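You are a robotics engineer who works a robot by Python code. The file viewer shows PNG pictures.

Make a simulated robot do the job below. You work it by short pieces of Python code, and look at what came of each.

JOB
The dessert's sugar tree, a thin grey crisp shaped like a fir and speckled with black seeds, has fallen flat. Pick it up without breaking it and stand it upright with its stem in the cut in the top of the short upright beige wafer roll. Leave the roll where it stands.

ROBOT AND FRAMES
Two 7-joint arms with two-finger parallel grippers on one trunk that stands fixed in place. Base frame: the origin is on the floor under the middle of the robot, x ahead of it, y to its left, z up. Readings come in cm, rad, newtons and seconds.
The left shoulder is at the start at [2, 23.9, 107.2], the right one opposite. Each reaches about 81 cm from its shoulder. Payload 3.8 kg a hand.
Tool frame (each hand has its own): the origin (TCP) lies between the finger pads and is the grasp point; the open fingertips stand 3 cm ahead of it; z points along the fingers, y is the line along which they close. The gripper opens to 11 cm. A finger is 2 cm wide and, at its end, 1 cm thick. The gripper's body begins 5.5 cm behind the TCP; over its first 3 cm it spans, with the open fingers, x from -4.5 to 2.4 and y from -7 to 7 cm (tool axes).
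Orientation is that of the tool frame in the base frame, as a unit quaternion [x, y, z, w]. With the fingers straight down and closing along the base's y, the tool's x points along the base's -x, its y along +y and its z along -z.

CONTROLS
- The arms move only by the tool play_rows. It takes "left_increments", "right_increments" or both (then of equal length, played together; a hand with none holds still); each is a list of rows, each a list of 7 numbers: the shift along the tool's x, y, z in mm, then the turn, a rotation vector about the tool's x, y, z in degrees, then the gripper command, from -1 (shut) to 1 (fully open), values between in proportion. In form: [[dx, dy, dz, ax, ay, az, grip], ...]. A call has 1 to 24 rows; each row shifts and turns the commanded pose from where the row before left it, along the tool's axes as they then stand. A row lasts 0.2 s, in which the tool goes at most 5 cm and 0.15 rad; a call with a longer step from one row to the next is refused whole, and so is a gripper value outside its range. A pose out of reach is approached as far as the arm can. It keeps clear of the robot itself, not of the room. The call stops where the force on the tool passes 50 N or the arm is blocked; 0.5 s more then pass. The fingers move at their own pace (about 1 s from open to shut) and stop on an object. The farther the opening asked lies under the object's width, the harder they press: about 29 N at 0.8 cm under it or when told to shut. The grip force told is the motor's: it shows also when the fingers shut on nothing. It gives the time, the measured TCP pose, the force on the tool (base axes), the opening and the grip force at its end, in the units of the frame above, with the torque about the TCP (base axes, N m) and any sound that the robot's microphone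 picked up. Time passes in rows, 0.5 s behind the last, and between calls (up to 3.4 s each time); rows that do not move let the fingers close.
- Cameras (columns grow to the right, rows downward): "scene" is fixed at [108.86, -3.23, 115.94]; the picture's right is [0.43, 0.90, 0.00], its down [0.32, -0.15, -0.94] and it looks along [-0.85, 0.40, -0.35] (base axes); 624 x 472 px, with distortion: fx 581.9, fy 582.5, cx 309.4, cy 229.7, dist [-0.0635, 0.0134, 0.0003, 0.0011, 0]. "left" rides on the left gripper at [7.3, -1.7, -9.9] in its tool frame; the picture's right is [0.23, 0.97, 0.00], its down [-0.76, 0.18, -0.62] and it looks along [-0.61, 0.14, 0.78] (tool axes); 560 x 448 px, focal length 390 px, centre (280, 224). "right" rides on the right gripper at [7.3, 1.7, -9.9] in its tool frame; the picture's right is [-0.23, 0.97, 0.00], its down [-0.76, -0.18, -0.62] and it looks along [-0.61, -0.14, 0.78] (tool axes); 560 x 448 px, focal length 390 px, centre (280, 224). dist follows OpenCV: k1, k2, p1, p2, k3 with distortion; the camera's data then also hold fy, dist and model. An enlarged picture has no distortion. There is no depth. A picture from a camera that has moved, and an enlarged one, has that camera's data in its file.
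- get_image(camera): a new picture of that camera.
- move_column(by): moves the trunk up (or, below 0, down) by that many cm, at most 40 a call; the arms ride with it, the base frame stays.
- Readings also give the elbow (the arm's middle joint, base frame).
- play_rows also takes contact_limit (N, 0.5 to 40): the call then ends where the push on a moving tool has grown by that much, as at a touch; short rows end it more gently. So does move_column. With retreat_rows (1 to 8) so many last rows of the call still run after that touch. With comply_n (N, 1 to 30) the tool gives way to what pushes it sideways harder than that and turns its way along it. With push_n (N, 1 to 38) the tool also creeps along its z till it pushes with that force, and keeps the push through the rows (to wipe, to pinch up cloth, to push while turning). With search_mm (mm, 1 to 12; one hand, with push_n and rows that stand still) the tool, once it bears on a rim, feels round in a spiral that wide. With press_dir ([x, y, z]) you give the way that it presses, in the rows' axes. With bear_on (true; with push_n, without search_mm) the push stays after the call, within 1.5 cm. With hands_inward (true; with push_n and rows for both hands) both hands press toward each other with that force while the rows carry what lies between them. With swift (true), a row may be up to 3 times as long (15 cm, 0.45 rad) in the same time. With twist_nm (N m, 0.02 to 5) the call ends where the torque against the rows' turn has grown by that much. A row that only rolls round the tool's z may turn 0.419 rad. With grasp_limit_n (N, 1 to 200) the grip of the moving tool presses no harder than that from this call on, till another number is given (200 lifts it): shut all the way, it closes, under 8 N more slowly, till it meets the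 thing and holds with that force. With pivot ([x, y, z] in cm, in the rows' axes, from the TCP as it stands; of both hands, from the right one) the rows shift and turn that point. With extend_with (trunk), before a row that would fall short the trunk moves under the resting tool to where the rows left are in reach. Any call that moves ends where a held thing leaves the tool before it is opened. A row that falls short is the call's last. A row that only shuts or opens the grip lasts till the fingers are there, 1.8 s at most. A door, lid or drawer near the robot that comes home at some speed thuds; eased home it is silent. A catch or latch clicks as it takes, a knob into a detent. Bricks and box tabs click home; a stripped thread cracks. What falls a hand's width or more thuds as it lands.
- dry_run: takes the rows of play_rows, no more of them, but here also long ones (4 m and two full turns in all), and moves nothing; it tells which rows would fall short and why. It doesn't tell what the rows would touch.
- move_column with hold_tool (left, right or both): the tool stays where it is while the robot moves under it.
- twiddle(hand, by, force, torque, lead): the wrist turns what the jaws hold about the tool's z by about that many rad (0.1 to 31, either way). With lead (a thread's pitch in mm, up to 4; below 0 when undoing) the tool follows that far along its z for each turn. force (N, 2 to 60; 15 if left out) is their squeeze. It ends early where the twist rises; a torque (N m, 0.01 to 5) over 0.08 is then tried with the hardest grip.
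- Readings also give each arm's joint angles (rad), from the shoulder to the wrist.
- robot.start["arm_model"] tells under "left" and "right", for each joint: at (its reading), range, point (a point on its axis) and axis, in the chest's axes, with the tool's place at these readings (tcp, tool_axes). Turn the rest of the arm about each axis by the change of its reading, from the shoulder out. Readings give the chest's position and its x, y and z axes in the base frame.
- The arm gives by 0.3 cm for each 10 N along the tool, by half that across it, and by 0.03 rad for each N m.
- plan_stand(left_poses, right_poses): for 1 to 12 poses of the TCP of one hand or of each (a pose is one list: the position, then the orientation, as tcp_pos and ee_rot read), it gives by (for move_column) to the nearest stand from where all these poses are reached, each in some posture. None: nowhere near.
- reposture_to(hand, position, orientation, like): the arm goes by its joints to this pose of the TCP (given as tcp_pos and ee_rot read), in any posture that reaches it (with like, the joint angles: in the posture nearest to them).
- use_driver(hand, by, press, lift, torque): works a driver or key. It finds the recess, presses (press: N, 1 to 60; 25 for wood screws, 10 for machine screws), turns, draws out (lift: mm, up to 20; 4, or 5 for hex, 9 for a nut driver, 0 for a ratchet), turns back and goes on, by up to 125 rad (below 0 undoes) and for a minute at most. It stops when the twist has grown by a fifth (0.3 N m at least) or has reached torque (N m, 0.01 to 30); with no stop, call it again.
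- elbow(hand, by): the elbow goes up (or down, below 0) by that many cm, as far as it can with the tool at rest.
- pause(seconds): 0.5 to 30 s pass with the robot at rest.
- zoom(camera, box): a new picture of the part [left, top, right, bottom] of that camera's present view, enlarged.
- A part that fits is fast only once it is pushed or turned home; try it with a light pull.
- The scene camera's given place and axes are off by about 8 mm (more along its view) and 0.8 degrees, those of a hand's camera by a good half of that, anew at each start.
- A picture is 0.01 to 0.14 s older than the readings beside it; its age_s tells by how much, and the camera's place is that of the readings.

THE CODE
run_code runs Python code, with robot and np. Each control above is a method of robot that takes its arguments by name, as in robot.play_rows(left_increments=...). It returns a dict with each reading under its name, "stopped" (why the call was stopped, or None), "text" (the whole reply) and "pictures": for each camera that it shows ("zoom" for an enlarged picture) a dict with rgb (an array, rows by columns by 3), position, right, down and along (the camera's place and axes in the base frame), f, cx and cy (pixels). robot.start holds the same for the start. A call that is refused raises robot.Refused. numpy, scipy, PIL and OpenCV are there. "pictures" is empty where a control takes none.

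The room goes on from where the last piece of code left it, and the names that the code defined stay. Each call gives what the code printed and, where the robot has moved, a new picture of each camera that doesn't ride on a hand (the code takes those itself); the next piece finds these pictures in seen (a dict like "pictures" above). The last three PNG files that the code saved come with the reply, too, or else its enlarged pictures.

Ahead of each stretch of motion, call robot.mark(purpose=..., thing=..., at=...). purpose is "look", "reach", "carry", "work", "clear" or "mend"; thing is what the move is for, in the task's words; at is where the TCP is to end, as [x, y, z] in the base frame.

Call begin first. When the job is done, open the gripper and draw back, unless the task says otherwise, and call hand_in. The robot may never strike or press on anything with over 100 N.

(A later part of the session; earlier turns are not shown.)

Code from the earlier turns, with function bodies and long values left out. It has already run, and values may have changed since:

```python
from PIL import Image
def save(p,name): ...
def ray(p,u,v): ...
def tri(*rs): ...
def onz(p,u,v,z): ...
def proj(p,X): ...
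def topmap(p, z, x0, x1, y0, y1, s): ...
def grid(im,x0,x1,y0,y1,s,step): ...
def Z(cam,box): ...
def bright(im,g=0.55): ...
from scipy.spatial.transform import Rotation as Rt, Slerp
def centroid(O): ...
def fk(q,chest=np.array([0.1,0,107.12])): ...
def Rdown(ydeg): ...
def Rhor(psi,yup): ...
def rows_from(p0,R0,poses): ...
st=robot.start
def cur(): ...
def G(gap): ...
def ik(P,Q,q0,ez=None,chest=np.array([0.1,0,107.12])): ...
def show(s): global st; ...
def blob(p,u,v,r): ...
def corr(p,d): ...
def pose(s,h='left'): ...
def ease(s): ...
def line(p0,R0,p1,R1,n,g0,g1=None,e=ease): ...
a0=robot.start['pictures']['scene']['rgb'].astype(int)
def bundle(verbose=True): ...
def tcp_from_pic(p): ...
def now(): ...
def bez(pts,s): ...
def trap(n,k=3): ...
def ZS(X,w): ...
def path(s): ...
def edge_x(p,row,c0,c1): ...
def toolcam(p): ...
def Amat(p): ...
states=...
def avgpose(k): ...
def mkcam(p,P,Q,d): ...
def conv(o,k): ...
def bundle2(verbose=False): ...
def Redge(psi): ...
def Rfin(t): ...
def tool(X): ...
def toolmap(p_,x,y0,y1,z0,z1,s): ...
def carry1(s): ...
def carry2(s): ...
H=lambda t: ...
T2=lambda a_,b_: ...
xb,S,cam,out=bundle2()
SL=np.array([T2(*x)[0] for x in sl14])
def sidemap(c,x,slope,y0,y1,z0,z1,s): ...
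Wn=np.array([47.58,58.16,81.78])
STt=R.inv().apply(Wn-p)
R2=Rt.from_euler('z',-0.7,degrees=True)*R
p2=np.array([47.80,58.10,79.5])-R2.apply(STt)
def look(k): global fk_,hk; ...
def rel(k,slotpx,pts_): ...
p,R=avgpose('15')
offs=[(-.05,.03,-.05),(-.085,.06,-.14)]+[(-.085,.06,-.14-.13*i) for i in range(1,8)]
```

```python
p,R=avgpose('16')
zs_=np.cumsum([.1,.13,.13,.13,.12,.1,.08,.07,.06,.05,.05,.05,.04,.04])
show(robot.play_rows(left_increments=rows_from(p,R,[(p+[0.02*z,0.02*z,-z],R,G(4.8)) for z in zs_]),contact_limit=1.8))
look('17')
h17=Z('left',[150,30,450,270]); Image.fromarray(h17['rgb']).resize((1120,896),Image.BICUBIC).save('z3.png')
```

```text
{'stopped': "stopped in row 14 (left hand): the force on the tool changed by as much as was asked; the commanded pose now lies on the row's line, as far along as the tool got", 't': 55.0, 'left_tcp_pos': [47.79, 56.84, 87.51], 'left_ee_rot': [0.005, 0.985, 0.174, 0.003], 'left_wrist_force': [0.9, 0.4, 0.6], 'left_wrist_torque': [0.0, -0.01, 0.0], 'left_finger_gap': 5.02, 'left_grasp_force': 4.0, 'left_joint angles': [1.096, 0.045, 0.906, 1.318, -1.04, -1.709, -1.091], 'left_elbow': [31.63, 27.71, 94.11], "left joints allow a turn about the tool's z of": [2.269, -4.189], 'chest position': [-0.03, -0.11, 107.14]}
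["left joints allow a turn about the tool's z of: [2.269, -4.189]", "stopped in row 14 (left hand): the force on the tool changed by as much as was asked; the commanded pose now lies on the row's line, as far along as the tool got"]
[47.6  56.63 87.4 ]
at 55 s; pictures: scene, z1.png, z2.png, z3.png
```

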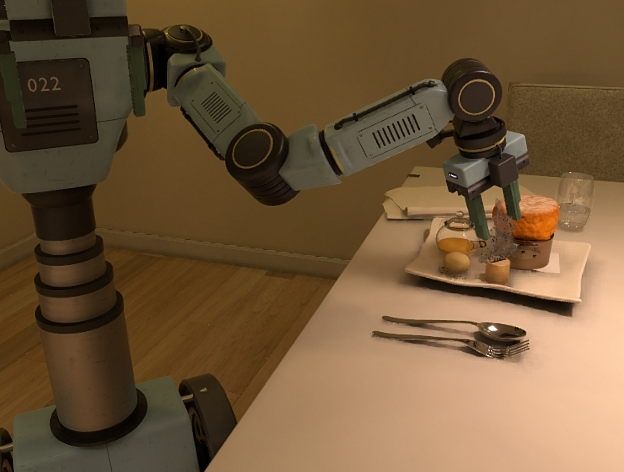

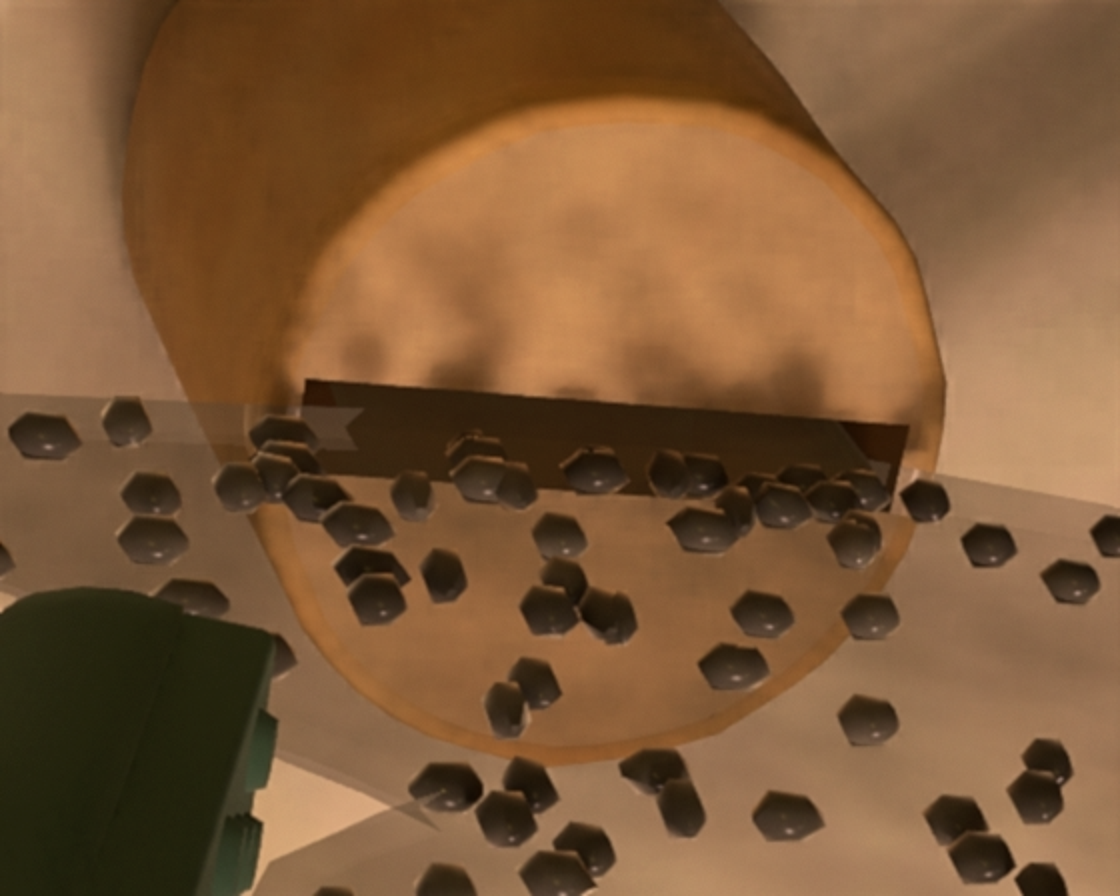

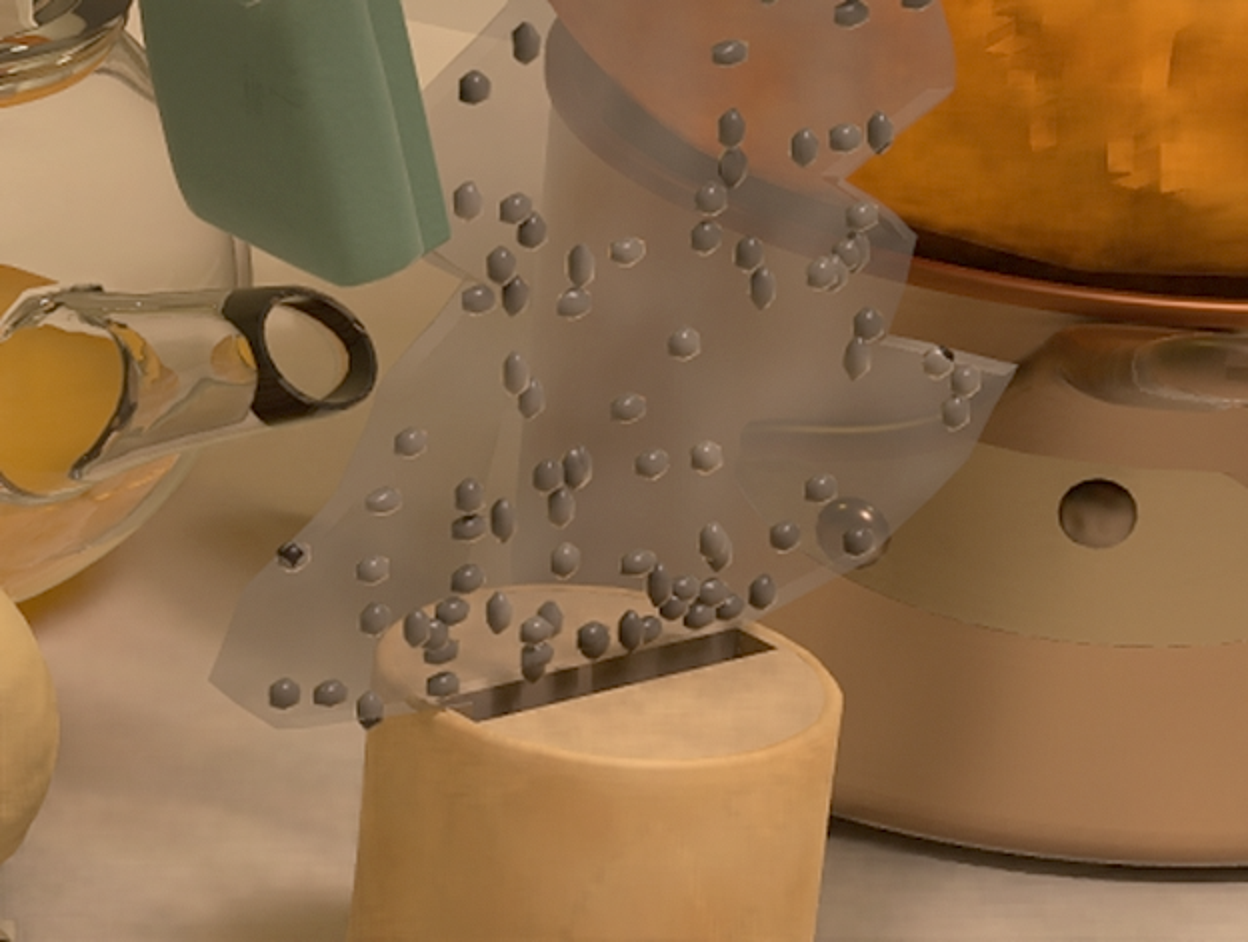

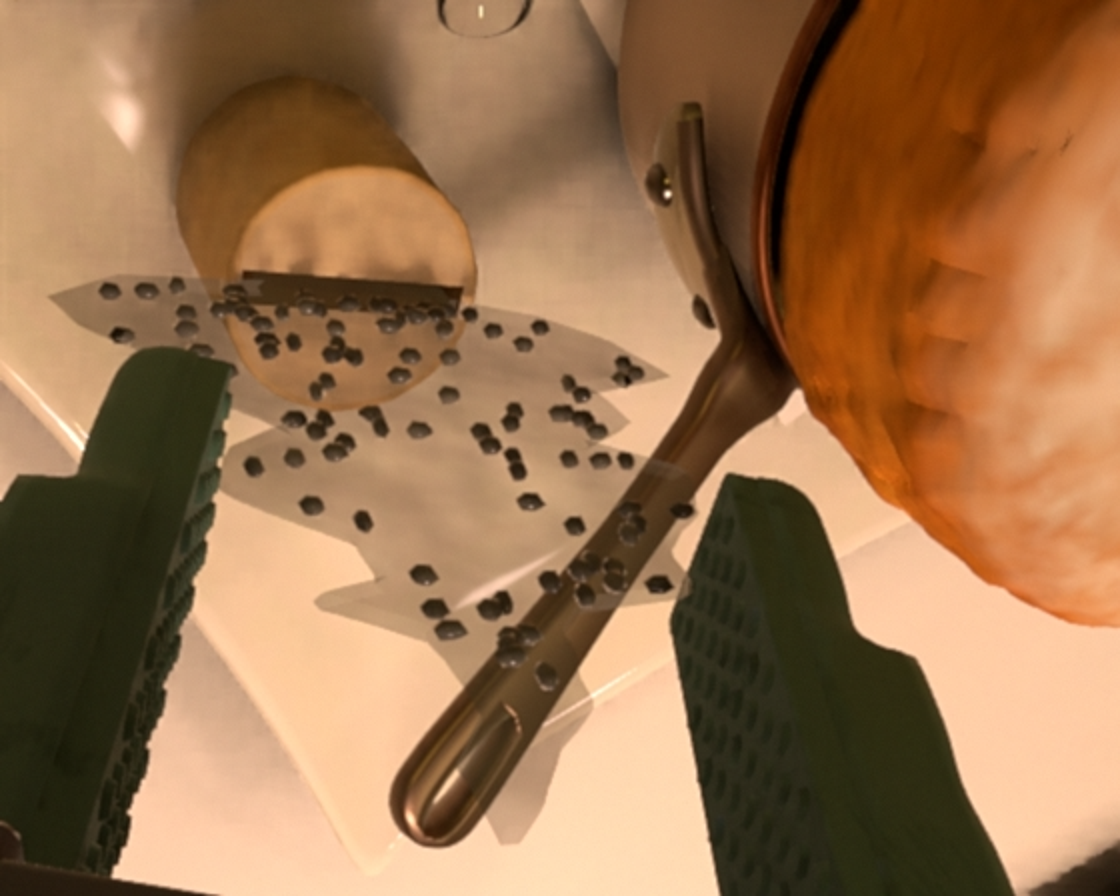

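```python
p,R=avgpose('17'); zt_=R.apply([0,0,1]); E=p-9*zt_+[-4,-9,2]
poses=[(p,R,G(g)) for g in (5.4,5.95,5.95)]+[(bez([p,p-6*zt_,p-9*zt_,p-11*zt_,p-11*zt_,E],s),R,G(5.95) if s<.12 else G(8.0)) for s in [ease(t) for t in np.arange(1,17)/16]]
print([R.inv().apply(P-p).round(2).tolist() for P,Q,g in poses[3:]])
rows=rows_from(p,R,poses); dr=robot.dry_run(left_increments=rows)['text']; print(dr); assert 'every row' in dr
robot.mark(purpose='clear',thing='sugar tree',at=list(map(float,E)))
show(robot.play_rows(left_increments=rows))
f30=ZS([47.8,58,83],170); Image.fromarray(bright(f30['rgb'],.8)).resize((1248,942),Image.BICUBIC).save('z2.png')
h30f=robot.get_image(camera='left')['pictures']['left']; save(h30f,'z1.png')
f31=ZS([47.8,58.1,80.7],64); Image.fromarray(bright(f31['rgb'],.7)).resize((1248,942),Image.BICUBIC).save('z3.png')
```

```text
[[0.0, -0.0, -0.33], [0.0, -0.0, -1.24], [0.0, -0.0, -2.53], [0.0, -0.0, -4.02], [0.0, -0.01, -5.56], [0.01, -0.02, -7.0], [0.04, -0.09, -8.27], [0.12, -0.24, -9.34], [0.29, -0.57, -10.22], [0.58, -1.16, -10.95], [1.04, -2.09, -11.59], [1.66, -3.34, -12.22], [2.4, -4.81, -12.83], [3.12, -6.26, -13.41], [3.67, -7.37, -13.84], [3.89, -7.8, -14.0]]
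every row is in reach
{'stopped': None, 't': 59.2, 'left_tcp_pos': [43.82, 44.6, 97.9], 'left_ee_rot': [0.005, 0.985, 0.174, 0.003], 'left_wrist_force': [-0.3, 0.4, 0.4], 'left_wrist_torque': [0.04, 0.03, -0.01], 'left_finger_gap': 8.02, 'left_grasp_force': 0.0, 'left_joint angles': [1.248, -0.318, 0.864, 1.726, -1.424, -1.855, -1.276], 'left_elbow': [32.15, 15.79, 99.02], "left joints allow a turn about the tool's z of": [1.745, -4.189], 'chest position': [0.05, -0.01, 107.14]}
["left joints allow a turn about the tool's z of: [1.745, -4.189]"]
at 59 s; pictures: scene, z2.png, z1.png, z3.png
```

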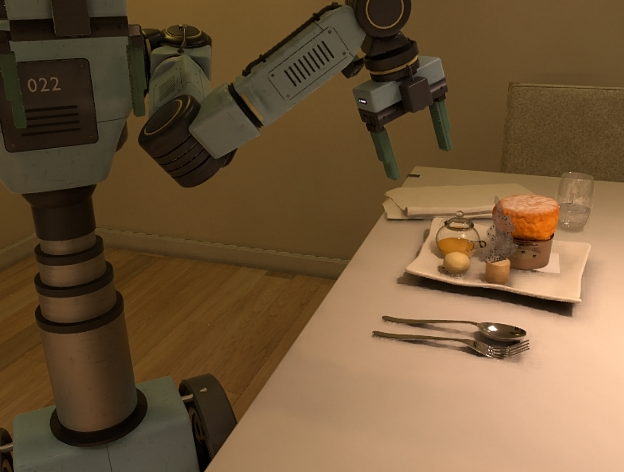

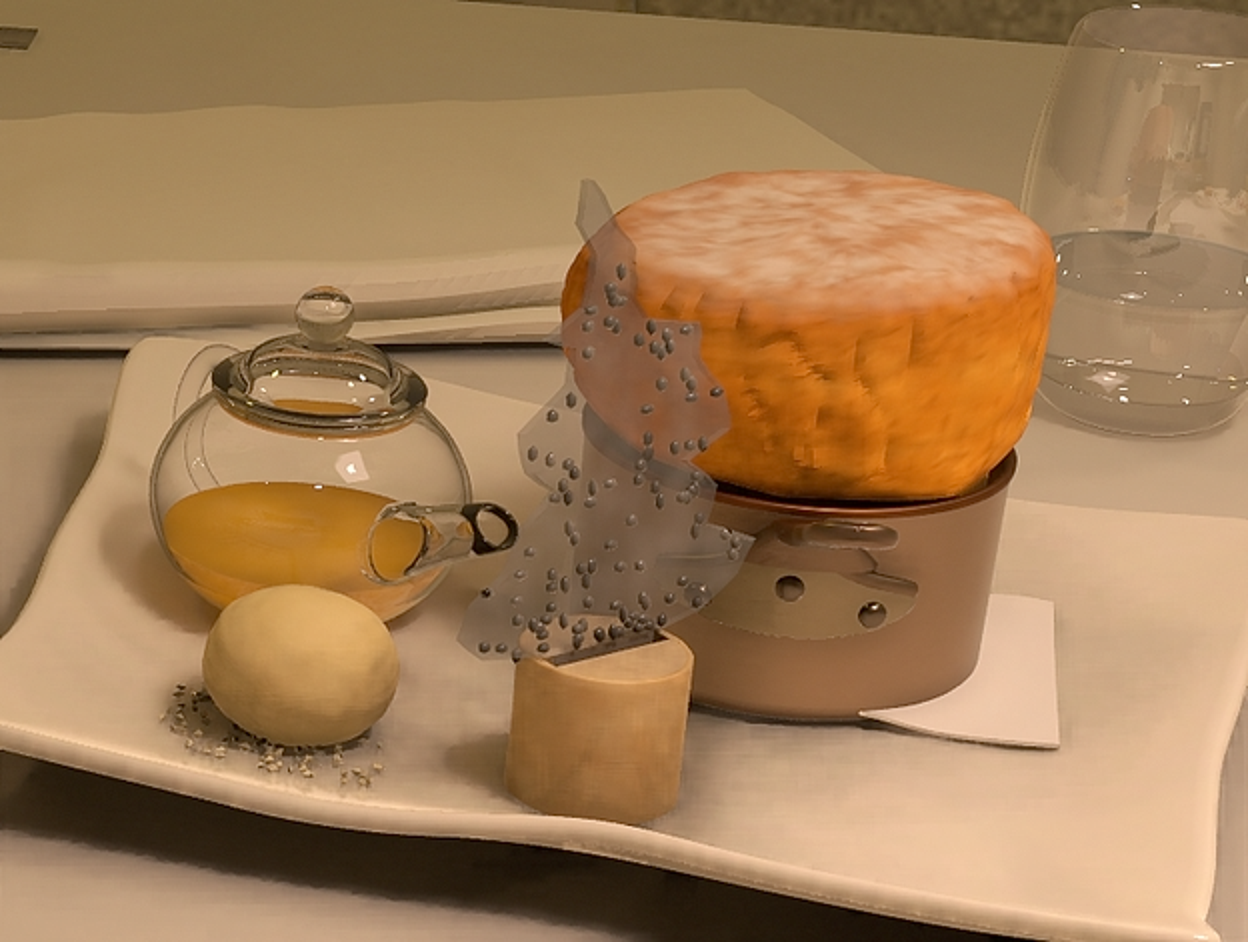

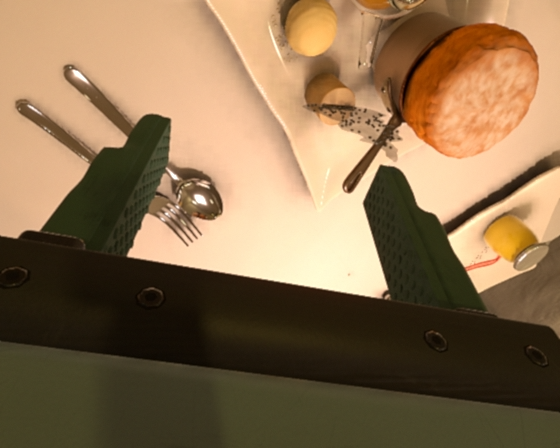

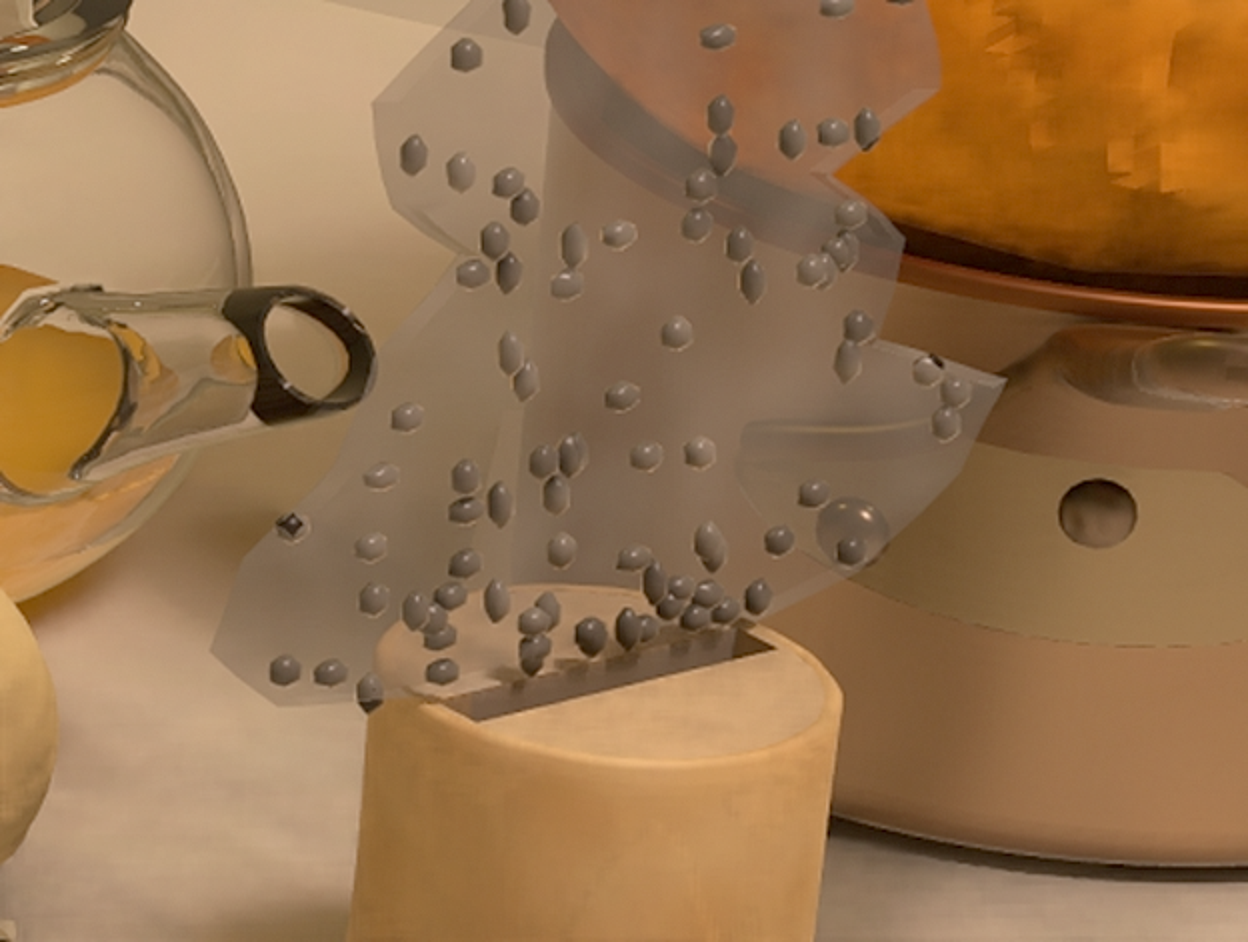

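```python
show(robot.pause(seconds=1.5))
f32=ZS([47.8,58,83],170)
a1=robot.get_image(camera='scene')['pictures']['scene']['rgb'].astype(int)
Image.fromarray(np.hstack([np.clip(abs(a1-a0)*4,0,255).astype(np.uint8)[:471],np.clip(abs(f32['rgb'].astype(int)-f30['rgb'])*4,0,255).astype(np.uint8)])).save('z1.png')
h32=Z('left',[290,60,420,164]); save(h32,'z2.png'); states['18']=(pose(st),h32)
print('tip',tri(ray(mkcam(h30f,*avgpose('18'),xb[6:12]),397,160),ray(cam('scene',f30),*H((588,181)))))
```

```text
{'stopped': None, 't': 60.7, 'left_tcp_pos': [43.82, 44.63, 97.93], 'left_ee_rot': [0.005, 0.985, 0.174, 0.003], 'left_wrist_force': [0.3, 0.5, -0.2], 'left_mean force': [0.12, -0.08, -0.08], 'left_wrist_torque': [0.01, 0.02, -0.02], 'left_finger_gap': 8.02, 'left_grasp_force': 0.1, 'left_joint angles': [1.25, -0.318, 0.864, 1.726, -1.424, -1.855, -1.276], 'left_elbow': [32.37, 16.33, 98.8], 'chest position': [0.05, -0.01, 107.14]}
[]
tip (array([46.9 , 57.16, 89.39]), [0.07, 0.07])
at 61 s; pictures: scene, z1.png, z2.png
```

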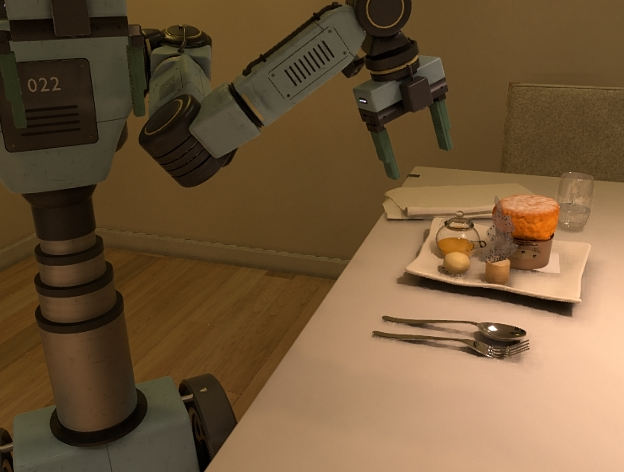

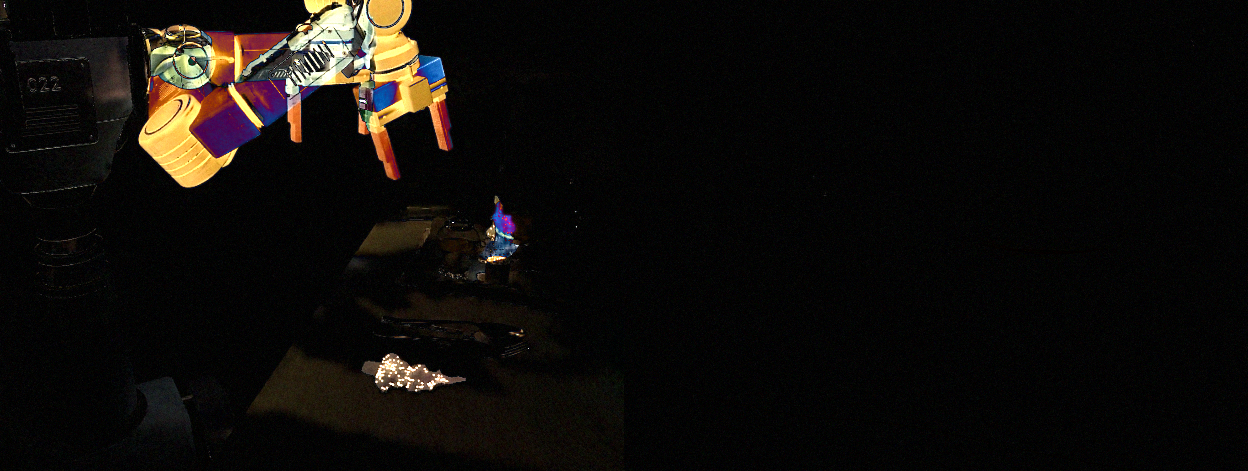

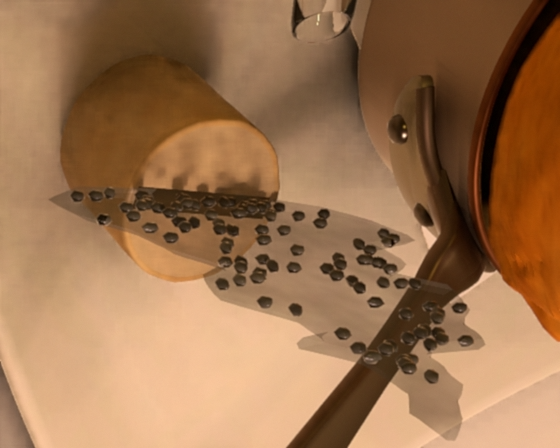

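Request:
hand_in()

```text
Handed in.
```

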